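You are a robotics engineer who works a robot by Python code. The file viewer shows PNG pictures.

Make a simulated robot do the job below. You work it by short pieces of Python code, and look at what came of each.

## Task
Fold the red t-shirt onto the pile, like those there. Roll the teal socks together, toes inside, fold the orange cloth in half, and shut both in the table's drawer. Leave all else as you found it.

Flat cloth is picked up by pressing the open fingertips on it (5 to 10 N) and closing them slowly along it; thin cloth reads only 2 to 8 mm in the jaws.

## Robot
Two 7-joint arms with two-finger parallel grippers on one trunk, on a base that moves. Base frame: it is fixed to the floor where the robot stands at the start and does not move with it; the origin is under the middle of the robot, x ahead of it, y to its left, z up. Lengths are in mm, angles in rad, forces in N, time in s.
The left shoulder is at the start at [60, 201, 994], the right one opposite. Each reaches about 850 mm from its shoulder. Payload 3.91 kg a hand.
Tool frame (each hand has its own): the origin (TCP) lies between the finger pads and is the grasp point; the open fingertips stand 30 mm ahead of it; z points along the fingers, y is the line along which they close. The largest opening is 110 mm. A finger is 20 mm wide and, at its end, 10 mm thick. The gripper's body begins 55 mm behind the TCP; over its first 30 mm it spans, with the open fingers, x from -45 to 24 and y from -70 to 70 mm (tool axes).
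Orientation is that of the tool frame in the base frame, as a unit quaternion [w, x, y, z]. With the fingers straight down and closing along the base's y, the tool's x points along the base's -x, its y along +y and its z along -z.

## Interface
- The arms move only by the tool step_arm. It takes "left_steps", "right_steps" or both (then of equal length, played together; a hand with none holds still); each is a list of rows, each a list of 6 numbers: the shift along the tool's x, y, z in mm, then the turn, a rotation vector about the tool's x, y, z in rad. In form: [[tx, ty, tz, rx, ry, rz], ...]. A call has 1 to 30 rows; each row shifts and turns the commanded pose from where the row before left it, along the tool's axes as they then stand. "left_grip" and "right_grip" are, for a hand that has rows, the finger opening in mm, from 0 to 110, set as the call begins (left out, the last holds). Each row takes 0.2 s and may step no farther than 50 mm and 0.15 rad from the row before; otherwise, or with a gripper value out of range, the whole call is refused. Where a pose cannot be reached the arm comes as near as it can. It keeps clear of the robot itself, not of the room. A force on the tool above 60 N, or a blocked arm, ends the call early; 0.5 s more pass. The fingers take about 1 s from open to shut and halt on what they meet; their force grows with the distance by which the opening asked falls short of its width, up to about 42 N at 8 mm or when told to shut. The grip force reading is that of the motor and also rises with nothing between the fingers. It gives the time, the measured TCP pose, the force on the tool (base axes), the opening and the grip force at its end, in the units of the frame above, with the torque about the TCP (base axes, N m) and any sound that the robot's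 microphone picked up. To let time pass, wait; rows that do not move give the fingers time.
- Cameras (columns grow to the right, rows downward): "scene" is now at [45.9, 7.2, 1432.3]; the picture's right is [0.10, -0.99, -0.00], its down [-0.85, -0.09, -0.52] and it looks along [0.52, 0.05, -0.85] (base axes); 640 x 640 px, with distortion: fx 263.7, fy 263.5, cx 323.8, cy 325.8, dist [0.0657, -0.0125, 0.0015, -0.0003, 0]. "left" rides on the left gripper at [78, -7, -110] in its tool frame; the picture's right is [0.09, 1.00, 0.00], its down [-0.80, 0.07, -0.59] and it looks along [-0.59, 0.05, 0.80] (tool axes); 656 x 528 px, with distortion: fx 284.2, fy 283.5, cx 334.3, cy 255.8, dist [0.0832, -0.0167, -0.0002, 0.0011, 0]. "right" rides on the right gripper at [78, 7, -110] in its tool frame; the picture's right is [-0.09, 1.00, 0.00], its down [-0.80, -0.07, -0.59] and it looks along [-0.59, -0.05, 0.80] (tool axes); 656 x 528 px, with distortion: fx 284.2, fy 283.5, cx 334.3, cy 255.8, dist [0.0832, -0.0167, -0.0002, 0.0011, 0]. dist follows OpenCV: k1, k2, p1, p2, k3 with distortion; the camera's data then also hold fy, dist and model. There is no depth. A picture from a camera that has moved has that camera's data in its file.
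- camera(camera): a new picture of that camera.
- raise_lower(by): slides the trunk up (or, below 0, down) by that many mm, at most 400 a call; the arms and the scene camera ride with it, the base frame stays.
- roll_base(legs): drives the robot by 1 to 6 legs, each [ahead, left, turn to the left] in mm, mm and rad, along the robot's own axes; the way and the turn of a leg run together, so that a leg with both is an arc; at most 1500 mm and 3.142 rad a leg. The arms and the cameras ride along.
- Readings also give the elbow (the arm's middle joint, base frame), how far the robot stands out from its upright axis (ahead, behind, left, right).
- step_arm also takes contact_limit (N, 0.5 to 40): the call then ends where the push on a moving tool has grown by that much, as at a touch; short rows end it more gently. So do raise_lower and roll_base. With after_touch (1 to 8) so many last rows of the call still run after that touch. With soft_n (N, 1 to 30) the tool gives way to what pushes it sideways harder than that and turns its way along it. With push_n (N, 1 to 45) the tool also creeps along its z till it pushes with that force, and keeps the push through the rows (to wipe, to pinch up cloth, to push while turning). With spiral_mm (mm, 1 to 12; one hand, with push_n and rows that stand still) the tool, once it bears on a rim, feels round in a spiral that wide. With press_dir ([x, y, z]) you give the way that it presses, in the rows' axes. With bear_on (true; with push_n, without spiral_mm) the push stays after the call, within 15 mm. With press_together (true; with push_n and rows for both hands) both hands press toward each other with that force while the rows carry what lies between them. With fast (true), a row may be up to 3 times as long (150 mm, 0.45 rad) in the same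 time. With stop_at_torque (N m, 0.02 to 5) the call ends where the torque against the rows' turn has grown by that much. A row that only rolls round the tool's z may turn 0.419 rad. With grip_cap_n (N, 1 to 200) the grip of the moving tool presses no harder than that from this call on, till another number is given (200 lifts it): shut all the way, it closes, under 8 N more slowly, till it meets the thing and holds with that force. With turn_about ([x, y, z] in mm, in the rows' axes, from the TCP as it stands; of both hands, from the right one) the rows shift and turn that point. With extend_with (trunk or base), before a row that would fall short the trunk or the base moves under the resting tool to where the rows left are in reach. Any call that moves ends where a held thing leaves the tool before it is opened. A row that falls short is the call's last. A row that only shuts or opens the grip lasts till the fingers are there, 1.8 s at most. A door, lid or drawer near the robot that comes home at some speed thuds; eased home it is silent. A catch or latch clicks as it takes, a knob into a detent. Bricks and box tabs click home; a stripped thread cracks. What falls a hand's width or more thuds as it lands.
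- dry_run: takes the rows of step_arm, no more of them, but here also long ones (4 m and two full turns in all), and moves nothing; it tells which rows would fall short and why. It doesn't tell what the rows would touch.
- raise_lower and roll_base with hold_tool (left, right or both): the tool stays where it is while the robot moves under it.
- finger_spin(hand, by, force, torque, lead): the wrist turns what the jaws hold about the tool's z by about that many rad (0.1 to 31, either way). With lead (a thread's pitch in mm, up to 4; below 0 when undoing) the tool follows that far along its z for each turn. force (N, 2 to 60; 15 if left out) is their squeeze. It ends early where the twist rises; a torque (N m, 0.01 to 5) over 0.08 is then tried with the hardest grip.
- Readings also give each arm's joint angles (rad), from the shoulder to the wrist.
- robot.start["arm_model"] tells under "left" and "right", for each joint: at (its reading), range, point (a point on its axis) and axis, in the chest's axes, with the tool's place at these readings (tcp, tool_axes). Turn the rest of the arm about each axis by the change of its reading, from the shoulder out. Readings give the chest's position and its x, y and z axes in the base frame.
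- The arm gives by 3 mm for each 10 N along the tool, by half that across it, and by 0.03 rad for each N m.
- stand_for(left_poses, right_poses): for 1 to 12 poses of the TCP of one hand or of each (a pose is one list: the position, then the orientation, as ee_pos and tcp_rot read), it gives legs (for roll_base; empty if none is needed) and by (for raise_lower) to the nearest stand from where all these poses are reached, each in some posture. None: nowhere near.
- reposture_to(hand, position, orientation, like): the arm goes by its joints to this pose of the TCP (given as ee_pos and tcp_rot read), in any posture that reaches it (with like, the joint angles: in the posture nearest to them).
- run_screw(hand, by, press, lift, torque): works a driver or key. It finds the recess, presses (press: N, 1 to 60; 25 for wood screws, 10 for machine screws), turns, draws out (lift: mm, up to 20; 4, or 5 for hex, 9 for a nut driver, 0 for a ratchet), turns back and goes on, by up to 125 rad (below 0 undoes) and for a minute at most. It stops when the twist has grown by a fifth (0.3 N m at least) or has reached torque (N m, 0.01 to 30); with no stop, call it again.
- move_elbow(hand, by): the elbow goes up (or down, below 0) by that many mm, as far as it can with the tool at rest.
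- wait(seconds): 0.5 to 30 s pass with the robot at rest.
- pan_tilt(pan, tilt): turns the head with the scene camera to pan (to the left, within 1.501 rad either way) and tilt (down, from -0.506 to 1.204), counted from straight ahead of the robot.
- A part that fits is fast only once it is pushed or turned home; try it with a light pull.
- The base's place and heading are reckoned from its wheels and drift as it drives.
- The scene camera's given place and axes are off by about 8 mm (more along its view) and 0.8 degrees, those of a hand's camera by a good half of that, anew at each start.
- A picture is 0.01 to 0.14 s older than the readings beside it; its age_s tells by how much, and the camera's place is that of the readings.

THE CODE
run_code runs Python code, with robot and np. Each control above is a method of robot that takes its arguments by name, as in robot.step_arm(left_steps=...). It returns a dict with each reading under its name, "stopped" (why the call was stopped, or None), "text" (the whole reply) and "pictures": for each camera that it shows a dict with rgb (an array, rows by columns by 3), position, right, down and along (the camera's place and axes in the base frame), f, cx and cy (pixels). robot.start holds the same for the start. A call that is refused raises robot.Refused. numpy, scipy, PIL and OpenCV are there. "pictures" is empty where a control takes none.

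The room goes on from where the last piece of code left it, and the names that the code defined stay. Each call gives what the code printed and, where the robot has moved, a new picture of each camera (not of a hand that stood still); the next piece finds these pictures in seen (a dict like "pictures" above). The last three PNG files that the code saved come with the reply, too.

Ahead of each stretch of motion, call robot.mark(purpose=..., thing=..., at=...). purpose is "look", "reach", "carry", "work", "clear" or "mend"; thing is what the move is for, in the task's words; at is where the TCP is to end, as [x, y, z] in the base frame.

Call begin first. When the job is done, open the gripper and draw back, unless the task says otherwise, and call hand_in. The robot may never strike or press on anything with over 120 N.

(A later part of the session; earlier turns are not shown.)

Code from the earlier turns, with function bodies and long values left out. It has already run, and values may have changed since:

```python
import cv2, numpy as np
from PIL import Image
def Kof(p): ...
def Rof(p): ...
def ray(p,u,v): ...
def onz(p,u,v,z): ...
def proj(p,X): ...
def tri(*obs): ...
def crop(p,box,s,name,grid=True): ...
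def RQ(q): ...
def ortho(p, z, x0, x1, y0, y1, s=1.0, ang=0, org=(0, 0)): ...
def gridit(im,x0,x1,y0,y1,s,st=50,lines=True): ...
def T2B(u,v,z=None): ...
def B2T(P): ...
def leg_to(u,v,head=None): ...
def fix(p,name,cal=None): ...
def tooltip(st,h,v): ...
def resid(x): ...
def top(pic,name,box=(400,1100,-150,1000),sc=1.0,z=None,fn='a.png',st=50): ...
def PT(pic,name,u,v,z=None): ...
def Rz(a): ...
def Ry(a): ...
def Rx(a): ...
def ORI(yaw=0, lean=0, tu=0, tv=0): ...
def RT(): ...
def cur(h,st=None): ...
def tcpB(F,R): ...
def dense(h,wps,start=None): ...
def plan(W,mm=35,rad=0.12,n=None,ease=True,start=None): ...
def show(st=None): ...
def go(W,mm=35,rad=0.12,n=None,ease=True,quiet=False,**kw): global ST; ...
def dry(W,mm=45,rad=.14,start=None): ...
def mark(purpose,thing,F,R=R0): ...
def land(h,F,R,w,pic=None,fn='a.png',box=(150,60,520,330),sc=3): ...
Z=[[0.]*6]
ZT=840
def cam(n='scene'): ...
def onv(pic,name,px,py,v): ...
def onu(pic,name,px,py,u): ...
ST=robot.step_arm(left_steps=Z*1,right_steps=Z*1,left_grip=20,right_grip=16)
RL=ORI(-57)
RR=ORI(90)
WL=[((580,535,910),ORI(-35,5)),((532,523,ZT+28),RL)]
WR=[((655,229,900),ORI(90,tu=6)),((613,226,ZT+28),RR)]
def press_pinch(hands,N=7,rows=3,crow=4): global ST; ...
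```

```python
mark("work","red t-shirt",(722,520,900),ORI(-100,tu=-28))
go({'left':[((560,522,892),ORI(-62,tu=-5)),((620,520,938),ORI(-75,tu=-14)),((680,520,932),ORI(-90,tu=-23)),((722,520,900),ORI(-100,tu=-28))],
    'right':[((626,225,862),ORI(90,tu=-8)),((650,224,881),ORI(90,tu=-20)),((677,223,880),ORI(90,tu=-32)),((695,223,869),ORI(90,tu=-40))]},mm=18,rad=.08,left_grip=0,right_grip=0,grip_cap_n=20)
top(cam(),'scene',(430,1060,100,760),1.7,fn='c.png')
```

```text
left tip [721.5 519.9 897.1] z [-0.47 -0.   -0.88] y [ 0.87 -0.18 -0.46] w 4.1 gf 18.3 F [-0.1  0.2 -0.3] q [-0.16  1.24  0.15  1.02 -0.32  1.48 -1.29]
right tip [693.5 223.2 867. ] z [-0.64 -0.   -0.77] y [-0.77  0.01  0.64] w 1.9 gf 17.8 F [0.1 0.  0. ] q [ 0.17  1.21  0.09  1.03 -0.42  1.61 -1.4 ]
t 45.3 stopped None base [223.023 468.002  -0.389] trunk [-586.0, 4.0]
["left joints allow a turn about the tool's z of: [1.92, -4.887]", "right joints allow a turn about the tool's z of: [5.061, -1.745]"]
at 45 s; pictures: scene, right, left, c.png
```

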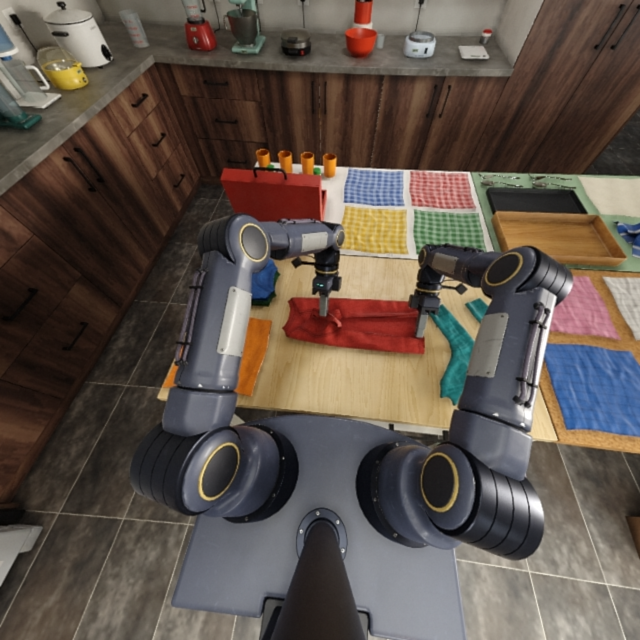

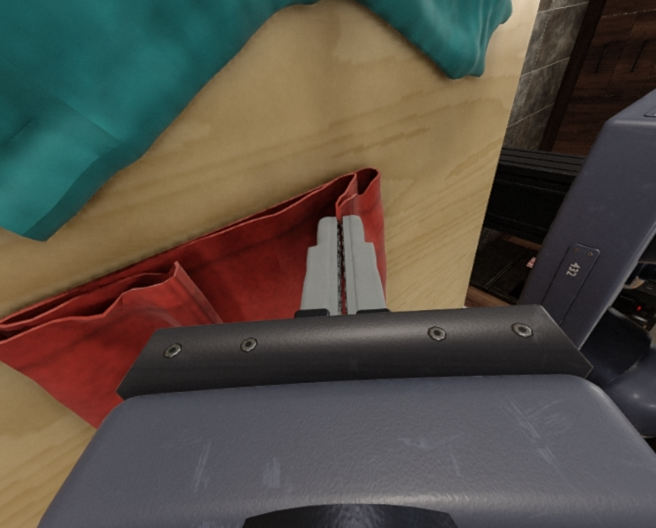

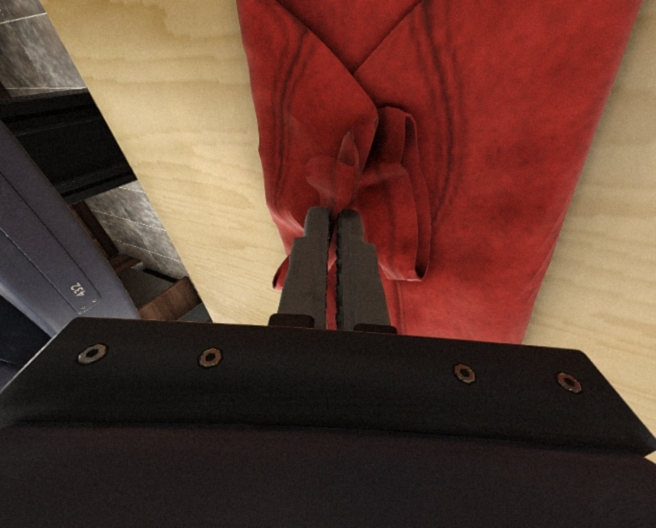

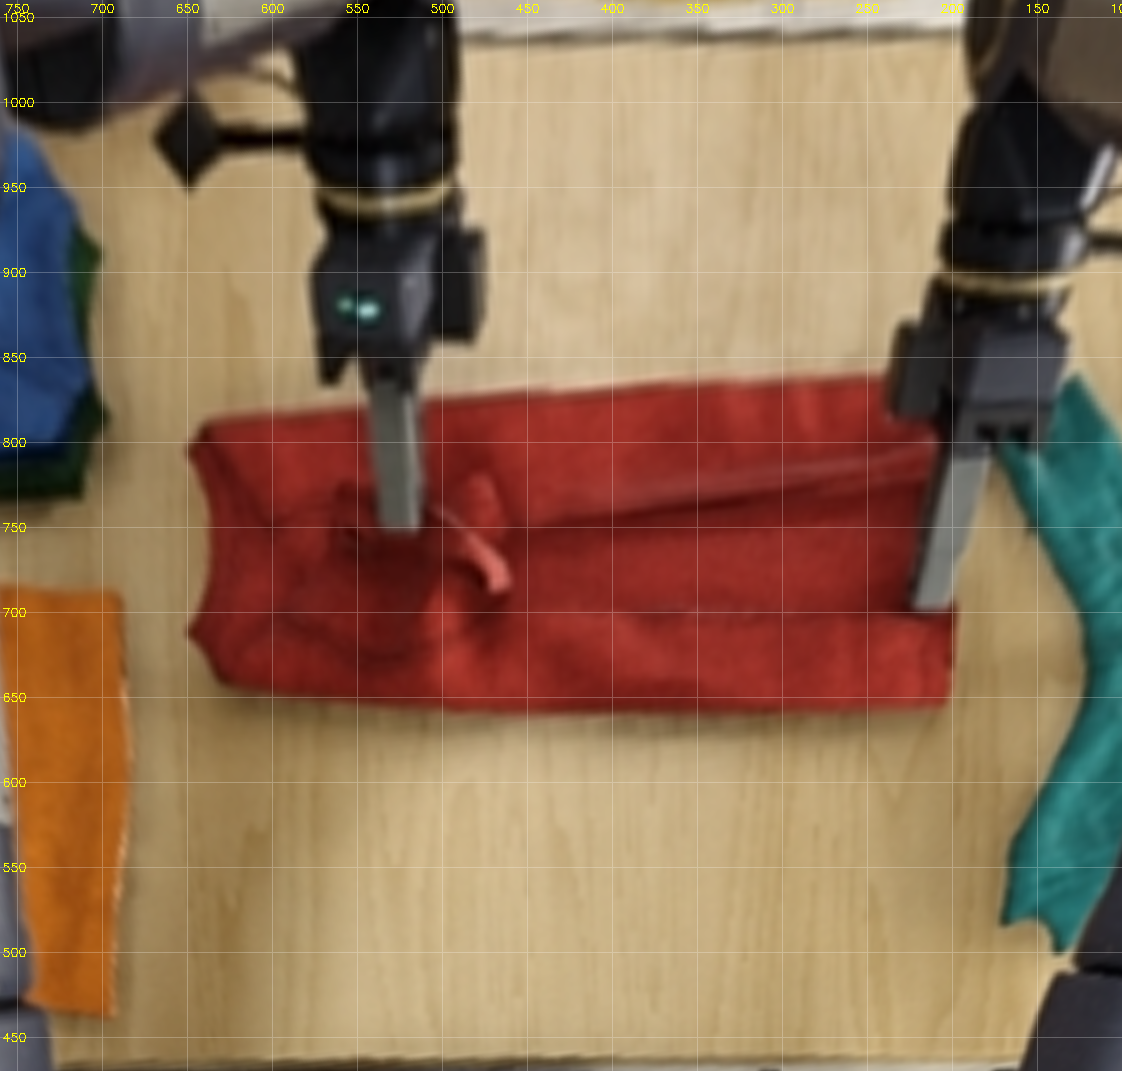

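```python
mark("work","red t-shirt",(754,520,874),ORI(-104,tu=-32))
go({'left':[((742,520,884),ORI(-102,tu=-31)),((754,520,874),ORI(-104,tu=-32))],
    'right':[((712,224,863),ORI(90,tu=-43)),((726,225,858),ORI(90,tu=-45))]},mm=12,rad=.08)
top(cam(),'scene',(430,1060,100,760),1.7,fn='c.png')
```

```text
left tip [755.1 519.9 873.8] z [-0.52  0.01 -0.85] y [ 0.83 -0.23 -0.51] w 4.1 gf 18.1 F [ 0.1  0.  -0.2] q [-0.15  1.44  0.15  0.66 -0.33  1.67 -1.42]
right tip [727.1 225.4 857.7] z [-0.71  0.   -0.7 ] y [-0.7  -0.01  0.71] w 1.9 gf 17.7 F [ 0.   0.  -0.1] q [ 0.16  1.43  0.08  0.62 -0.42  1.88 -1.49]
t 46.9 stopped None base [223.023 468.002  -0.389] trunk [-586.0, 4.0]
["left joints allow a turn about the tool's z of: [1.745, -4.712]", "right joints allow a turn about the tool's z of: [4.712, -1.571]"]
at 47 s; pictures: scene, right, left, c.png
```

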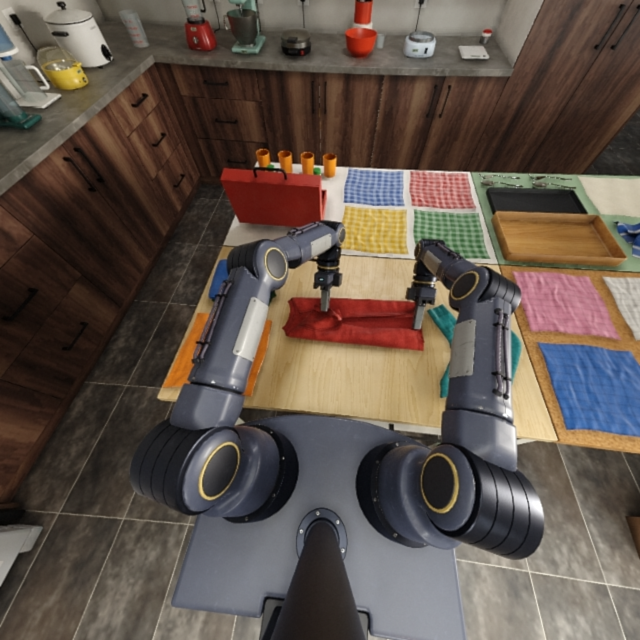

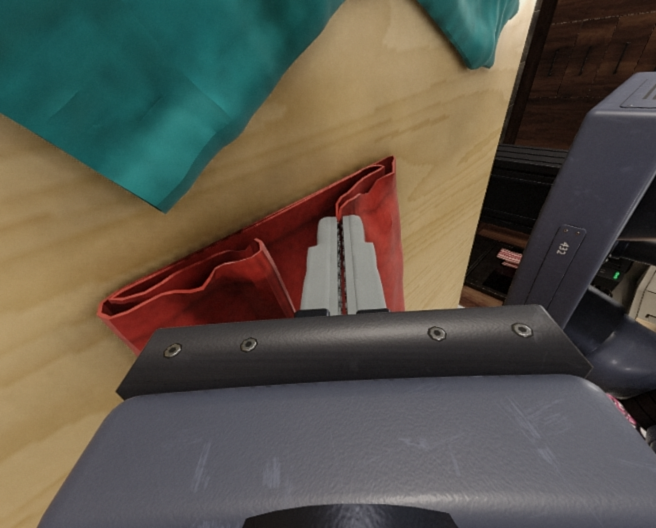

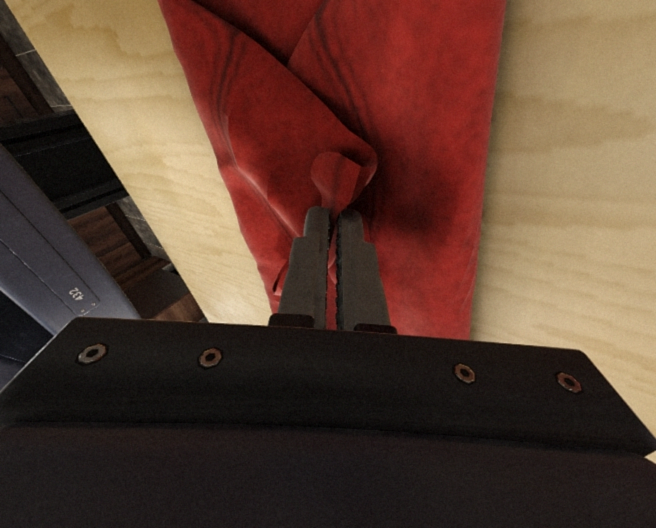

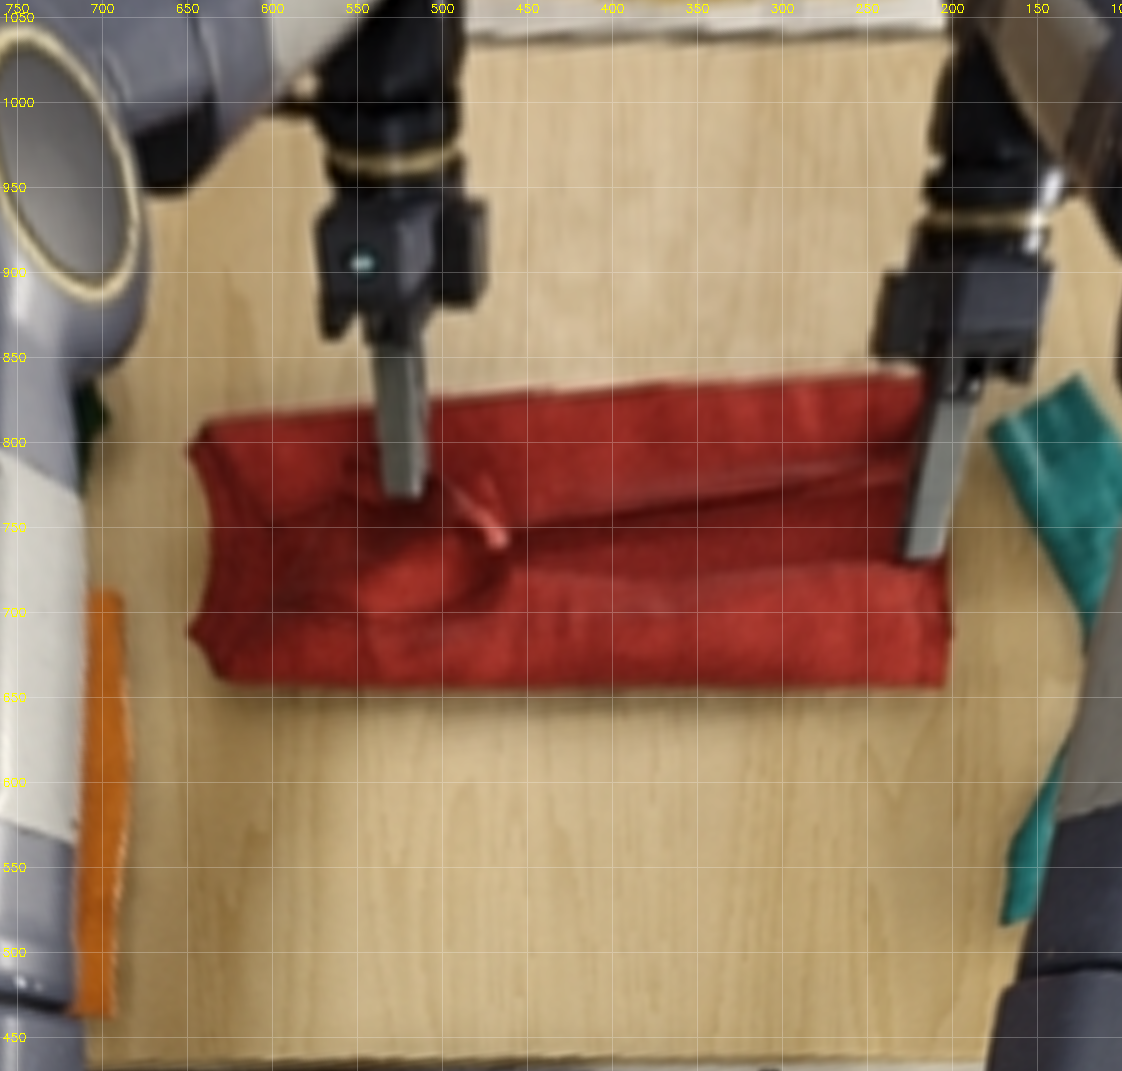

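```python
mark("clear","red t-shirt",(760,700,985),ORI(-90))
ST=robot.step_arm(left_steps=Z*1,right_steps=Z*1,left_grip=18,right_grip=16)
go({'left':[((790,520,874),ORI(-104,tu=-22)),((812,525,895),ORI(-100,tu=-12)),((790,600,960),ORI(-95,tu=-3)),((750,740,985),ORI(-90))],
    'right':[((755,225,861),ORI(90,tu=-35)),((775,228,885),ORI(85,tu=-22)),((765,270,935),ORI(65,tu=-8)),((750,380,950),ORI(35))]},mm=28,rad=.11)
top(cam(),'scene',(430,1060,100,760),1.7,fn='c.png')
```

```text
left tip [749.2 740.1 985.9] z [ 0. -0. -1.] y [ 1.   -0.01  0.  ] w 18.1 gf 0.1 F [-0.   0.3  0.1] q [ 0.11  0.65  0.04  1.5  -0.44  1.01 -1.42]
right tip [749.9 379.7 949.6] z [ 0.   -0.01 -1.  ] y [-0.57  0.82 -0.01] w 15.9 gf 0.1 F [ 0.1 -0.2 -0.1] q [-0.32  0.86 -0.09  1.49 -0.35  0.91 -0.12]
t 52.1 stopped None base [223.023 468.002  -0.389] trunk [-586.0, 4.0]
["left joints allow a turn about the tool's z of: [1.745, -5.411]", "right joints allow a turn about the tool's z of: [4.014, -3.316]"]
at 52 s; pictures: scene, right, left, c.png
```

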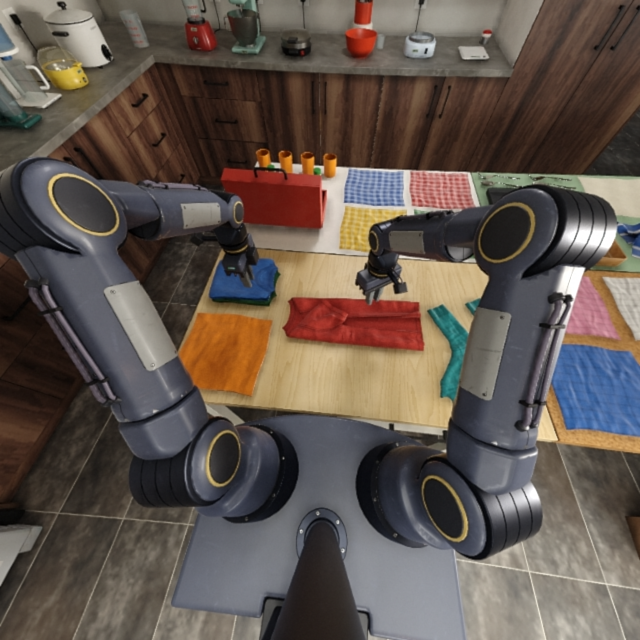

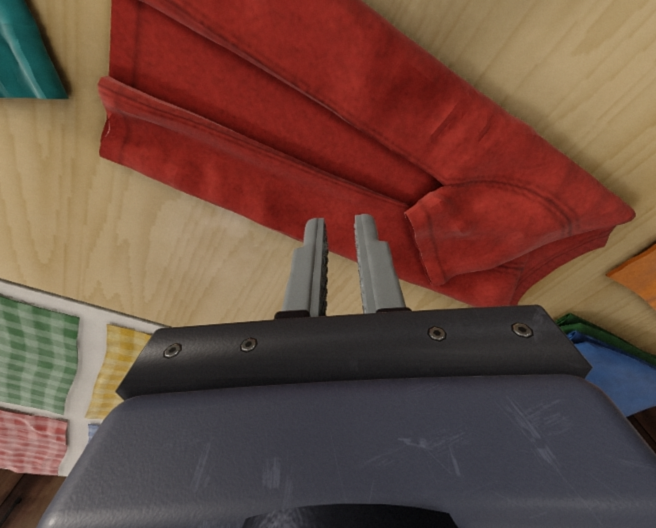

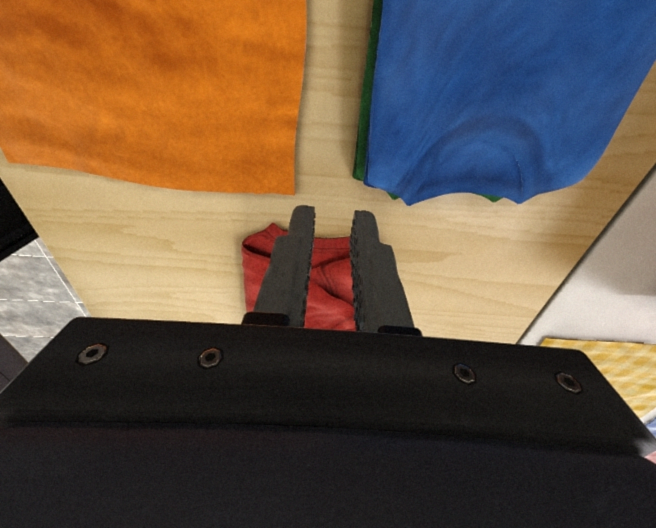

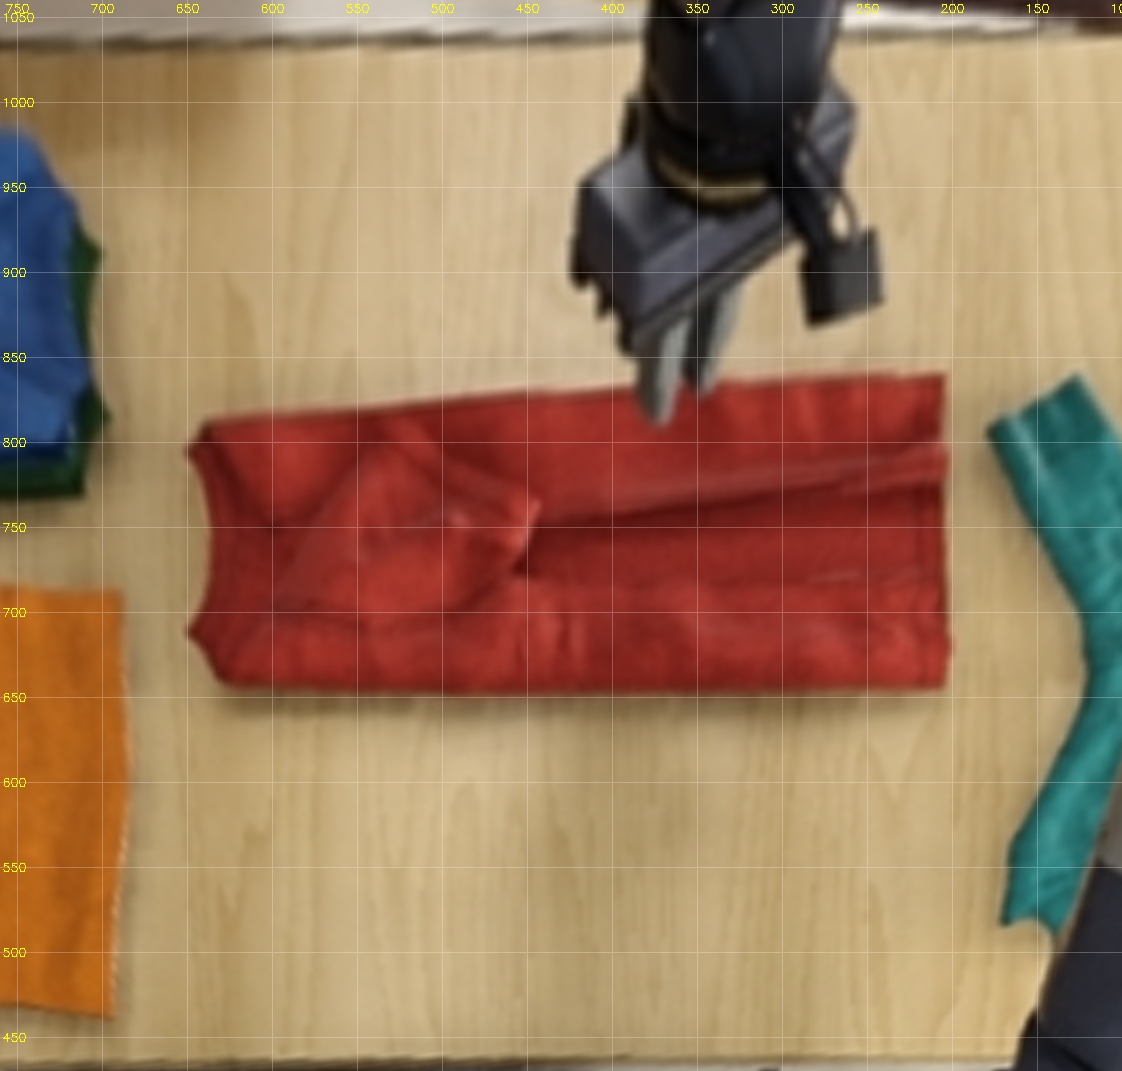

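```python
RR=ORI(0,tv=-2)
W={'right':[((742,540,925),ORI(8,tv=-1)),((736,618,ZT+32),RR)]}
mark("reach","red t-shirt",(736,618,ZT+32),RR)
go(W,mm=40,rad=.13,right_grip=26)
land('right',(736,618,ZT+2),RR,26,pic=cam('right'),fn='b.png')
crop(cam('left'),(200,60,600,330),3,'a.png')
```

```text
left tip [749.5 740.2 985.6] z [ 0. -0. -1.] y [ 1.   -0.01  0.  ] w 18.1 gf 0.0 F [0.  0.  0.2] q [ 0.11  0.65  0.04  1.5  -0.44  1.01 -1.42]
right tip [735.2 618.7 872. ] z [-0.   -0.04 -1.  ] y [ 0.    1.   -0.04] w 25.9 gf 0.0 F [ 0.2 -0.2  0. ] q [-0.71  1.39 -0.18  0.95 -0.14  1.04  0.75]
t 54.3 stopped None base [223.023 468.002  -0.389] trunk [-586.0, 4.0]
["right joints allow a turn about the tool's z of: [2.618, -4.014]"]
at 54 s; pictures: scene, right, b.png, a.png
```

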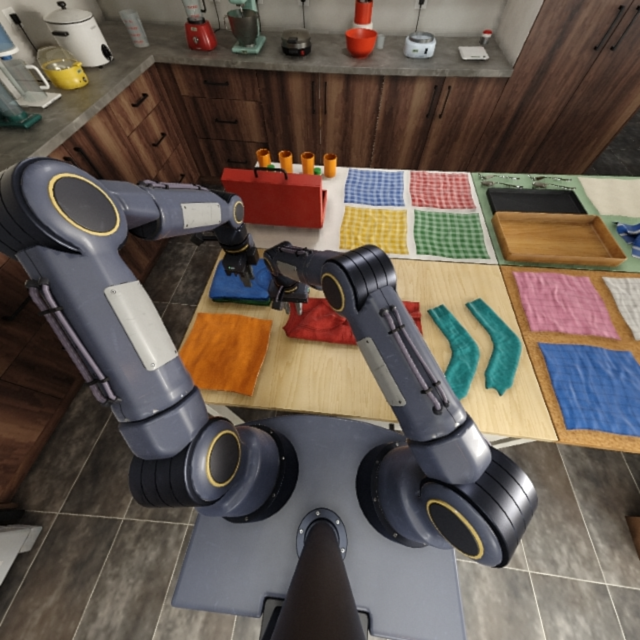

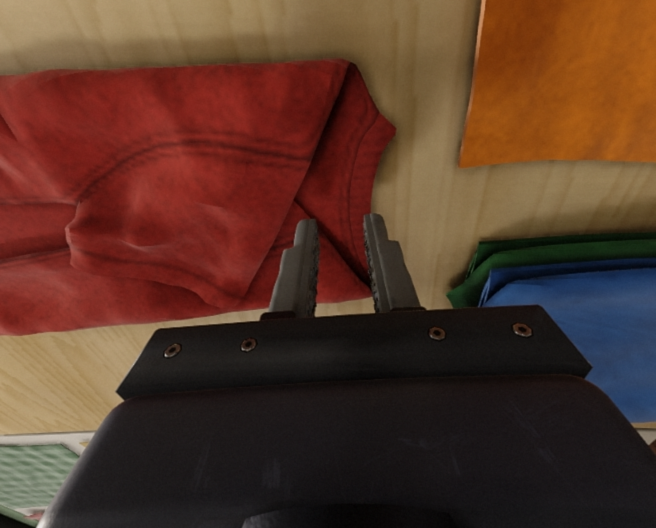

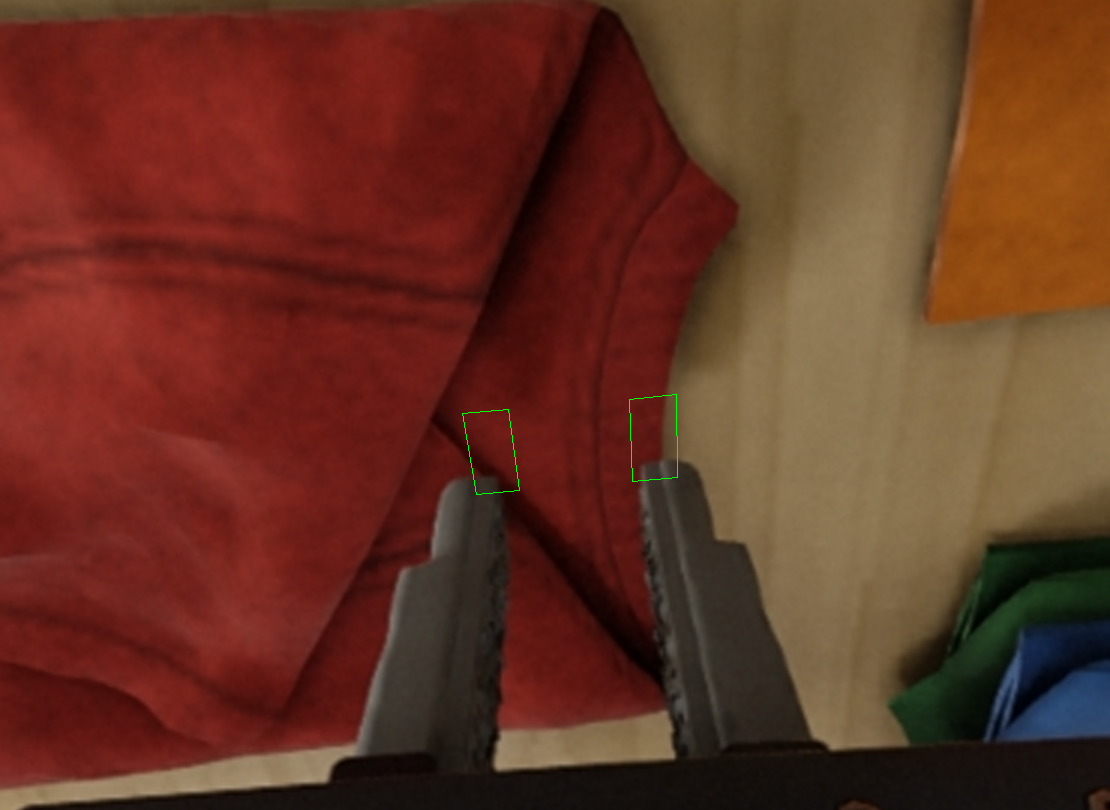

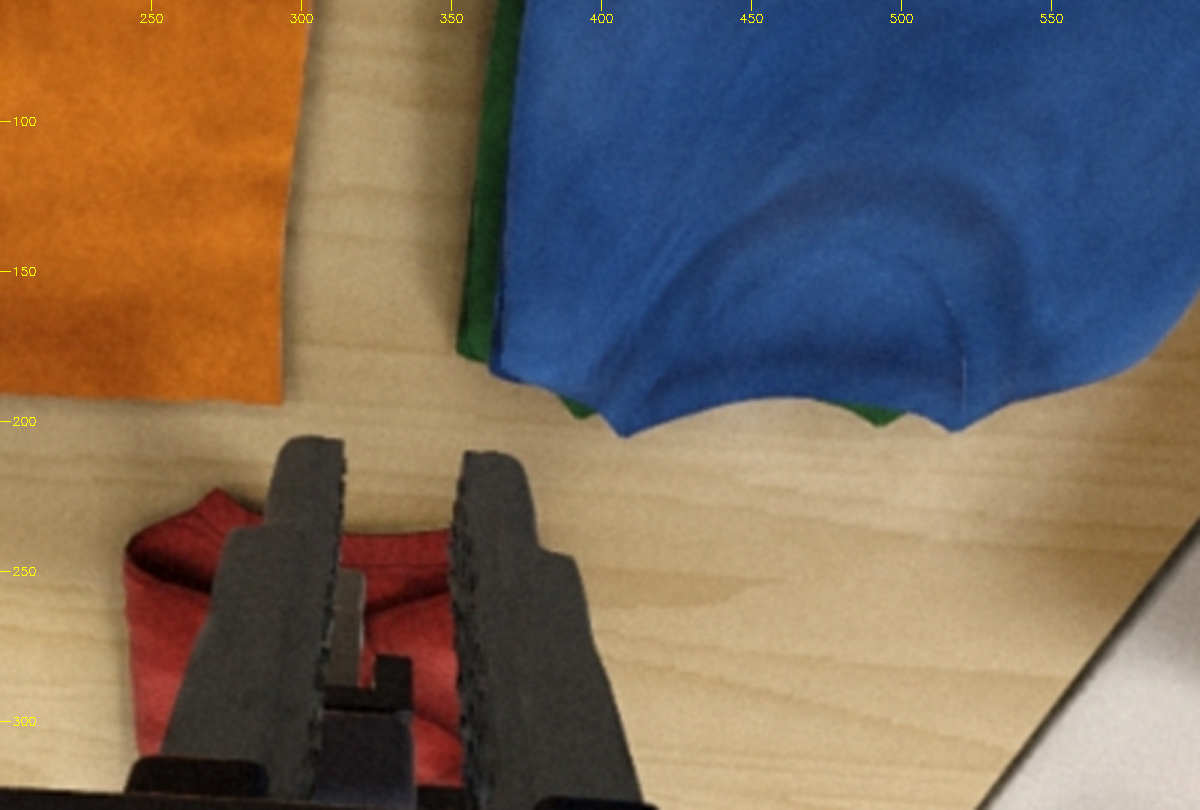

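```python
RR=ORI(0,tv=-2.5)
mark("work","red t-shirt",(732,619,842),RR)
go({'right':[((732,619,844),RR)]},n=3,quiet=True)
press_pinch(('right',))
crop(cam('right'),(220,100,460,330),4,'b.png')
```

```text
left tip [749.3 740.2 985.6] z [ 0. -0. -1.] y [ 1.   -0.01  0.  ] w 18.1 gf 0.1 F [ 0.1 -0.1  0.1] q [ 0.11  0.65  0.04  1.49 -0.44  1.01 -1.42]
right tip [732.8 619.4 842.3] z [-0.   -0.04 -1.  ] y [-0.    1.   -0.04] w 25.9 gf 0.0 F [-1.1 -1.   7.7] q [-0.7   1.45 -0.18  0.95 -0.15  0.99  0.75]
t 56.1 stopped None base [223.023 468.002  -0.389] trunk [-586.0, 4.0]
["right joints allow a turn about the tool's z of: [2.618, -4.014]"]
left tip [749.3 740.3 985.8] z [ 0. -0. -1.] y [ 1.   -0.01  0.  ] w 18.1 gf 0.1 F [-0.1 -0.   0.2] q [ 0.11  0.65  0.04  1.49 -0.44  1.01 -1.42]
right tip [732.7 620.1 841.7] z [ 0.01 -0.03 -1.  ] y [ 0.    1.   -0.03] w 0.0 gf 33.0 F [-1.2  0.8  7.8] q [-0.7   1.44 -0.18  0.95 -0.15  0.98  0.76]
t 58.9 stopped None base [223.023 468.002  -0.389] trunk [-586.0, 4.0]
["right joints allow a turn about the tool's z of: [2.618, -4.014]"]
at 59 s; pictures: scene, right, b.png
```

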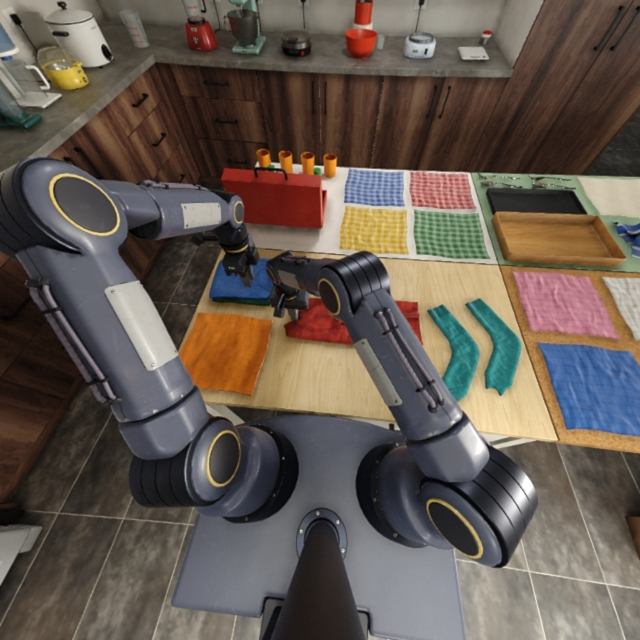

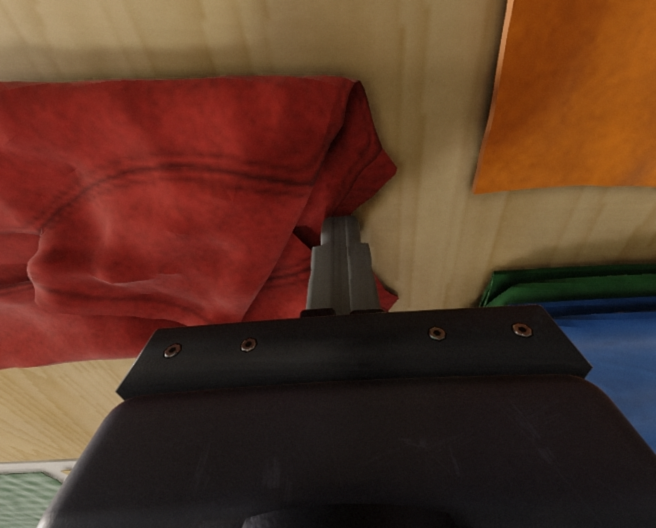

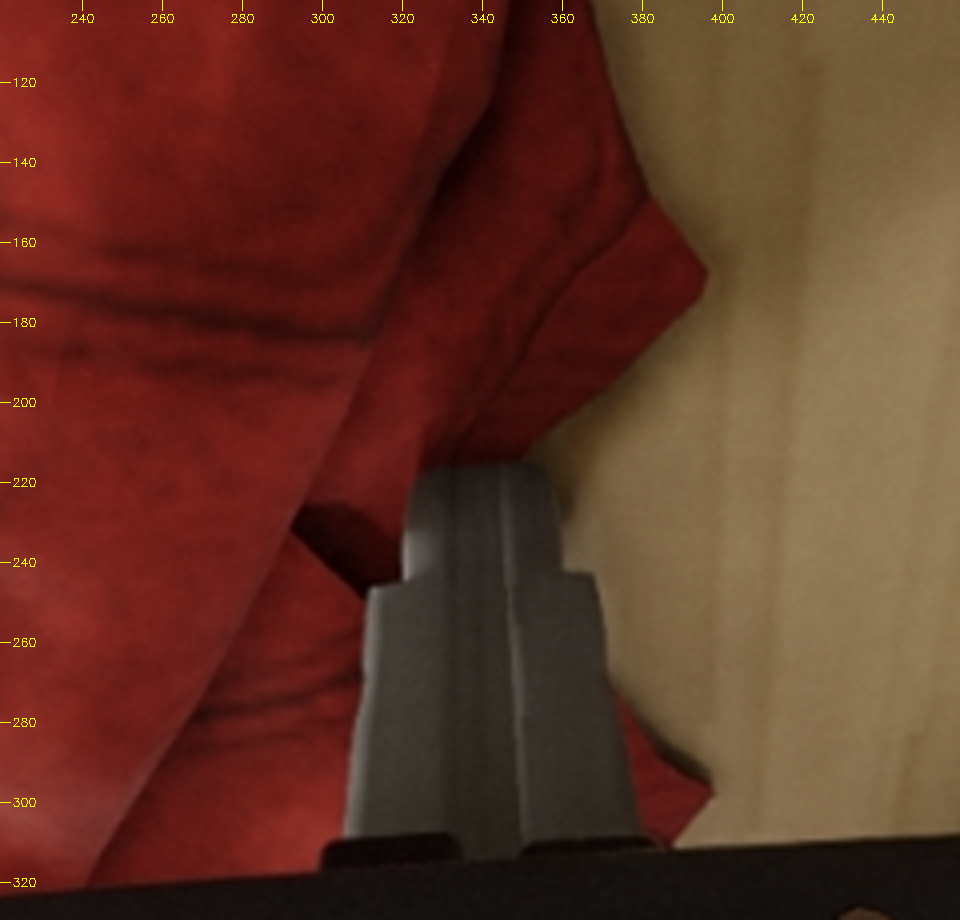

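```python
mark("mend","red t-shirt",(732,619,842),RR)
ST=robot.step_arm(right_steps=Z*2,right_grip=28); show()
crop(cam('right'),(220,100,460,330),4,'b.png')
```

```text
left tip [749.7 740.2 985.8] z [ 0. -0. -1.] y [ 1.   -0.01  0.  ] w 18.1 gf 0.0 F [-0.2  0.   0.2] q [ 0.11  0.65  0.04  1.49 -0.44  1.01 -1.42]
right tip [733.  620.4 842.4] z [ 0.   -0.03 -1.  ] y [ 0.    1.   -0.03] w 27.8 gf 0.0 F [ 0.1 -0.7  2.5] q [-0.7   1.44 -0.18  0.95 -0.15  0.99  0.76]
t 60.6 stopped None base [223.023 468.002  -0.389] trunk [-586.0, 4.0]
["right joints allow a turn about the tool's z of: [2.618, -4.014]"]
at 61 s; pictures: scene, right, b.png
```

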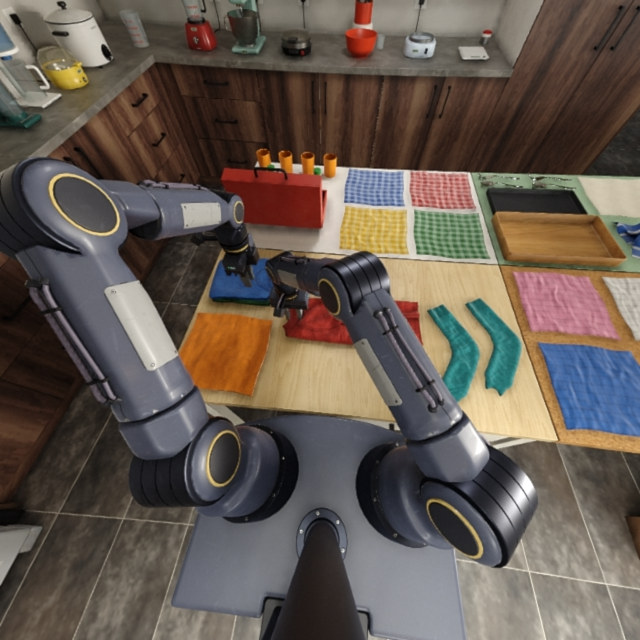

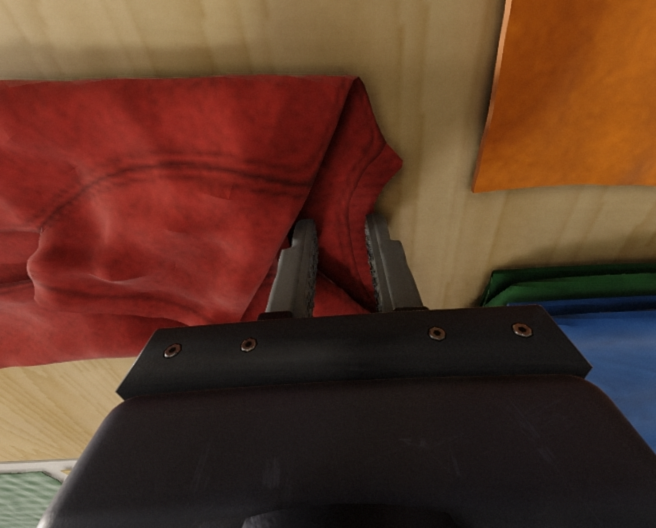

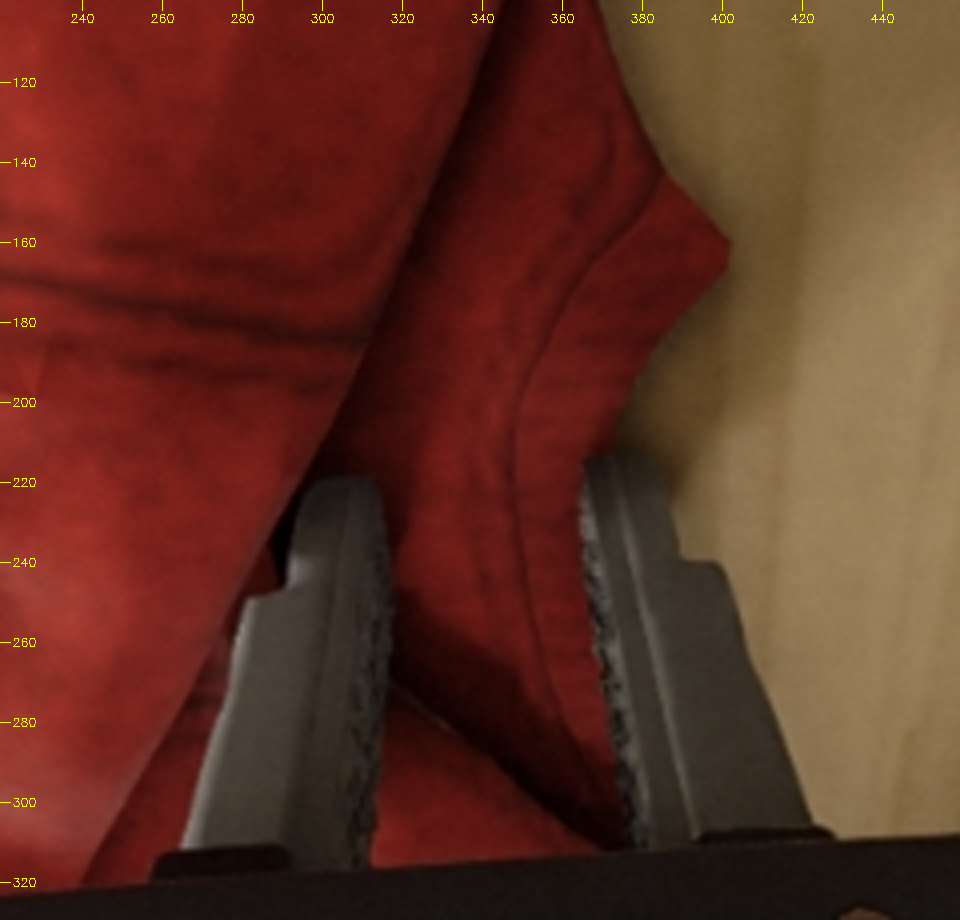

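```python
RR=ORI(0,tv=0)
go({'right':[((733,619.5,842.3),RR)]},n=1,quiet=True)
press_pinch(('right',),N=9)
crop(cam('right'),(220,100,460,330),4,'b.png')
```

```text
left tip [749.5 740.3 985.8] z [ 0. -0. -1.] y [ 1.   -0.01  0.  ] w 18.1 gf 0.1 F [-0.2 -0.1  0.2] q [ 0.11  0.65  0.04  1.49 -0.44  1.01 -1.42]
right tip [732.8 619.3 842.1] z [-0.   -0.01 -1.  ] y [ 0.    1.   -0.01] w 27.8 gf 0.1 F [0.4 1.4 9.6] q [-0.69  1.43 -0.17  0.98 -0.14  0.96  0.74]
t 61.9 stopped None base [223.023 468.002  -0.389] trunk [-586.0, 4.0]
["right joints allow a turn about the tool's z of: [2.618, -4.014]"]
left tip [749.5 740.1 986. ] z [ 0. -0. -1.] y [ 1.   -0.01  0.  ] w 18.1 gf 0.1 F [-0.   0.1  0.1] q [ 0.11  0.65  0.04  1.49 -0.44  1.01 -1.42]
right tip [733.  618.3 842.2] z [ 0.   -0.01 -1.  ] y [ 0.    1.   -0.01] w 0.0 gf 1.7 F [-0.3 -2.7 11. ] q [-0.69  1.43 -0.18  0.97 -0.14  0.96  0.74]
t 67.8 stopped None base [223.023 468.002  -0.389] trunk [-586.0, 4.0]
["right joints allow a turn about the tool's z of: [2.618, -4.014]"]
at 68 s; pictures: scene, right, b.png
```

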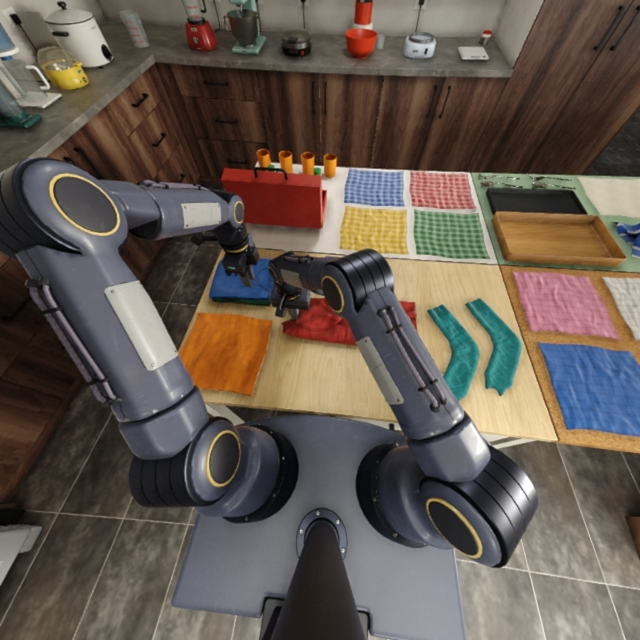

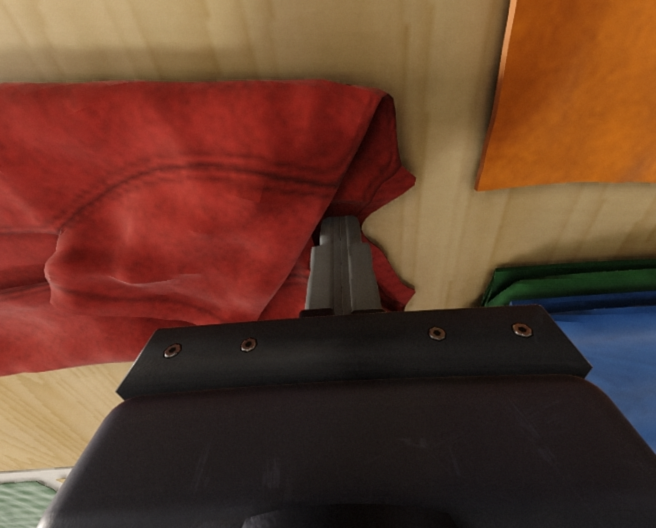

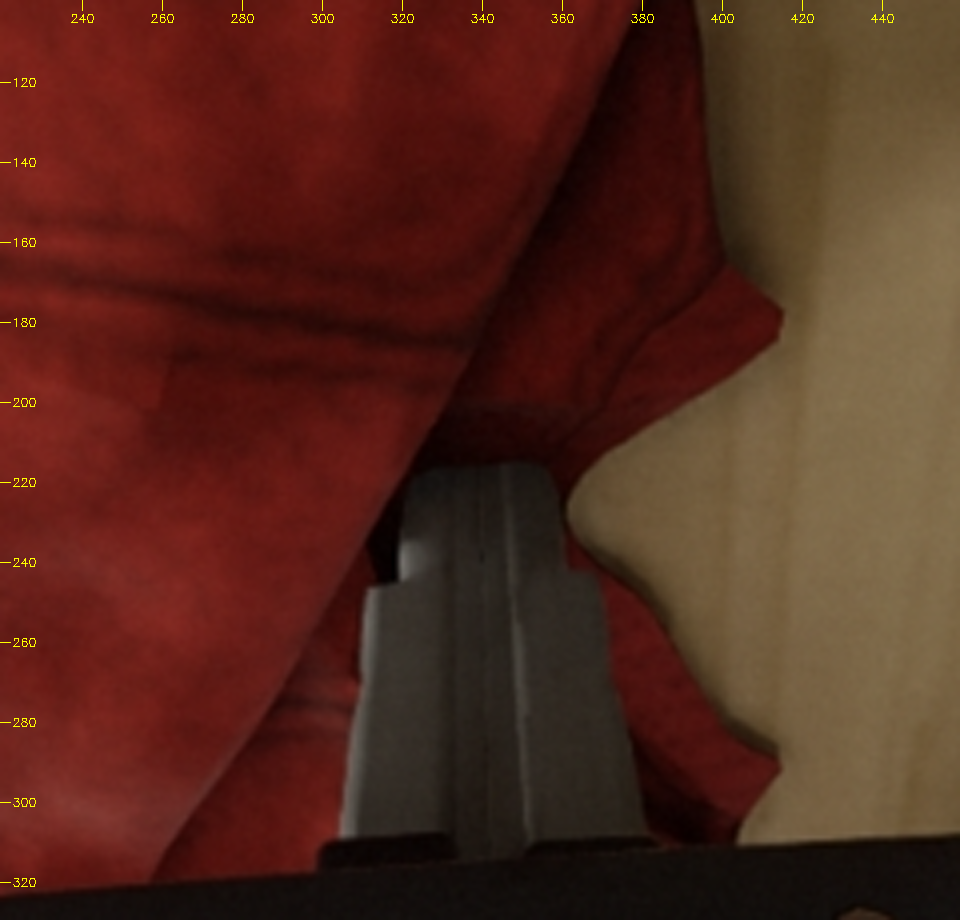

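```python
crop(cam('left'),(220,190,440,330),5,'a.png')
p=cam('right'); im=p['rgb'][150:330,270:430].astype(float); im=np.clip((im/255)**0.55*300,0,255).astype(np.uint8)
Image.fromarray(cv2.resize(im,None,fx=6,fy=6,interpolation=cv2.INTER_CUBIC)).save('b.png')
print(ST['text'])
```

```text
t: 67.8
left_ee_pos: [975.4, 397.7, 1016.0]
left_tcp_rot: [0.001, 0.833, 0.553, -0.001]
left_ft_force: [0.0, 0.1, 0.1]
left_mean force: [-0.05, -0.02, 0.19]
left_wrist_torque: [0.0, 0.0, -0.01]
left_width: 18.1
left_gripper_force: 0.1
left_joint angles: [0.106, 0.651, 0.038, 1.492, -0.44, 1.014, -1.422]
left_elbow: [747.0, 536.0, 1387.0]
right_ee_pos: [913.7, 291.7, 872.2]
right_tcp_rot: [-0.001, 0.195, 0.981, -0.006]
right_ft_force: [-1.3, -2.4, 11.0]
right_mean force: [-0.4, -1.21, 9.0]
right_wrist_torque: [-0.09, 0.11, 0.01]
right_width: 0.0
right_gripper_force: 1.7
right_joint angles: [-0.688, 1.431, -0.175, 0.974, -0.141, 0.962, 0.744]
right_elbow: [672.0, 208.0, 1258.0]
right joints allow a turn about the tool's z of: [2.618, -4.014]
trunk travel left (down, up): [-586.0, 4.0]
robot x, y, heading: [384.9, 347.3, -0.389]
stands out: [580.0, 290.0, 380.0, 300.0]
chest position: [386.5, 345.2, 1141.5]
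chest axes: [[0.9258, -0.3779, -0.0019], [0.3779, 0.9259, -0.001], [0.0021, 0.0002, 1.0]]
head pan, tilt: [0.099, 1.023]
at 68 s; pictures: a.png, b.png
```

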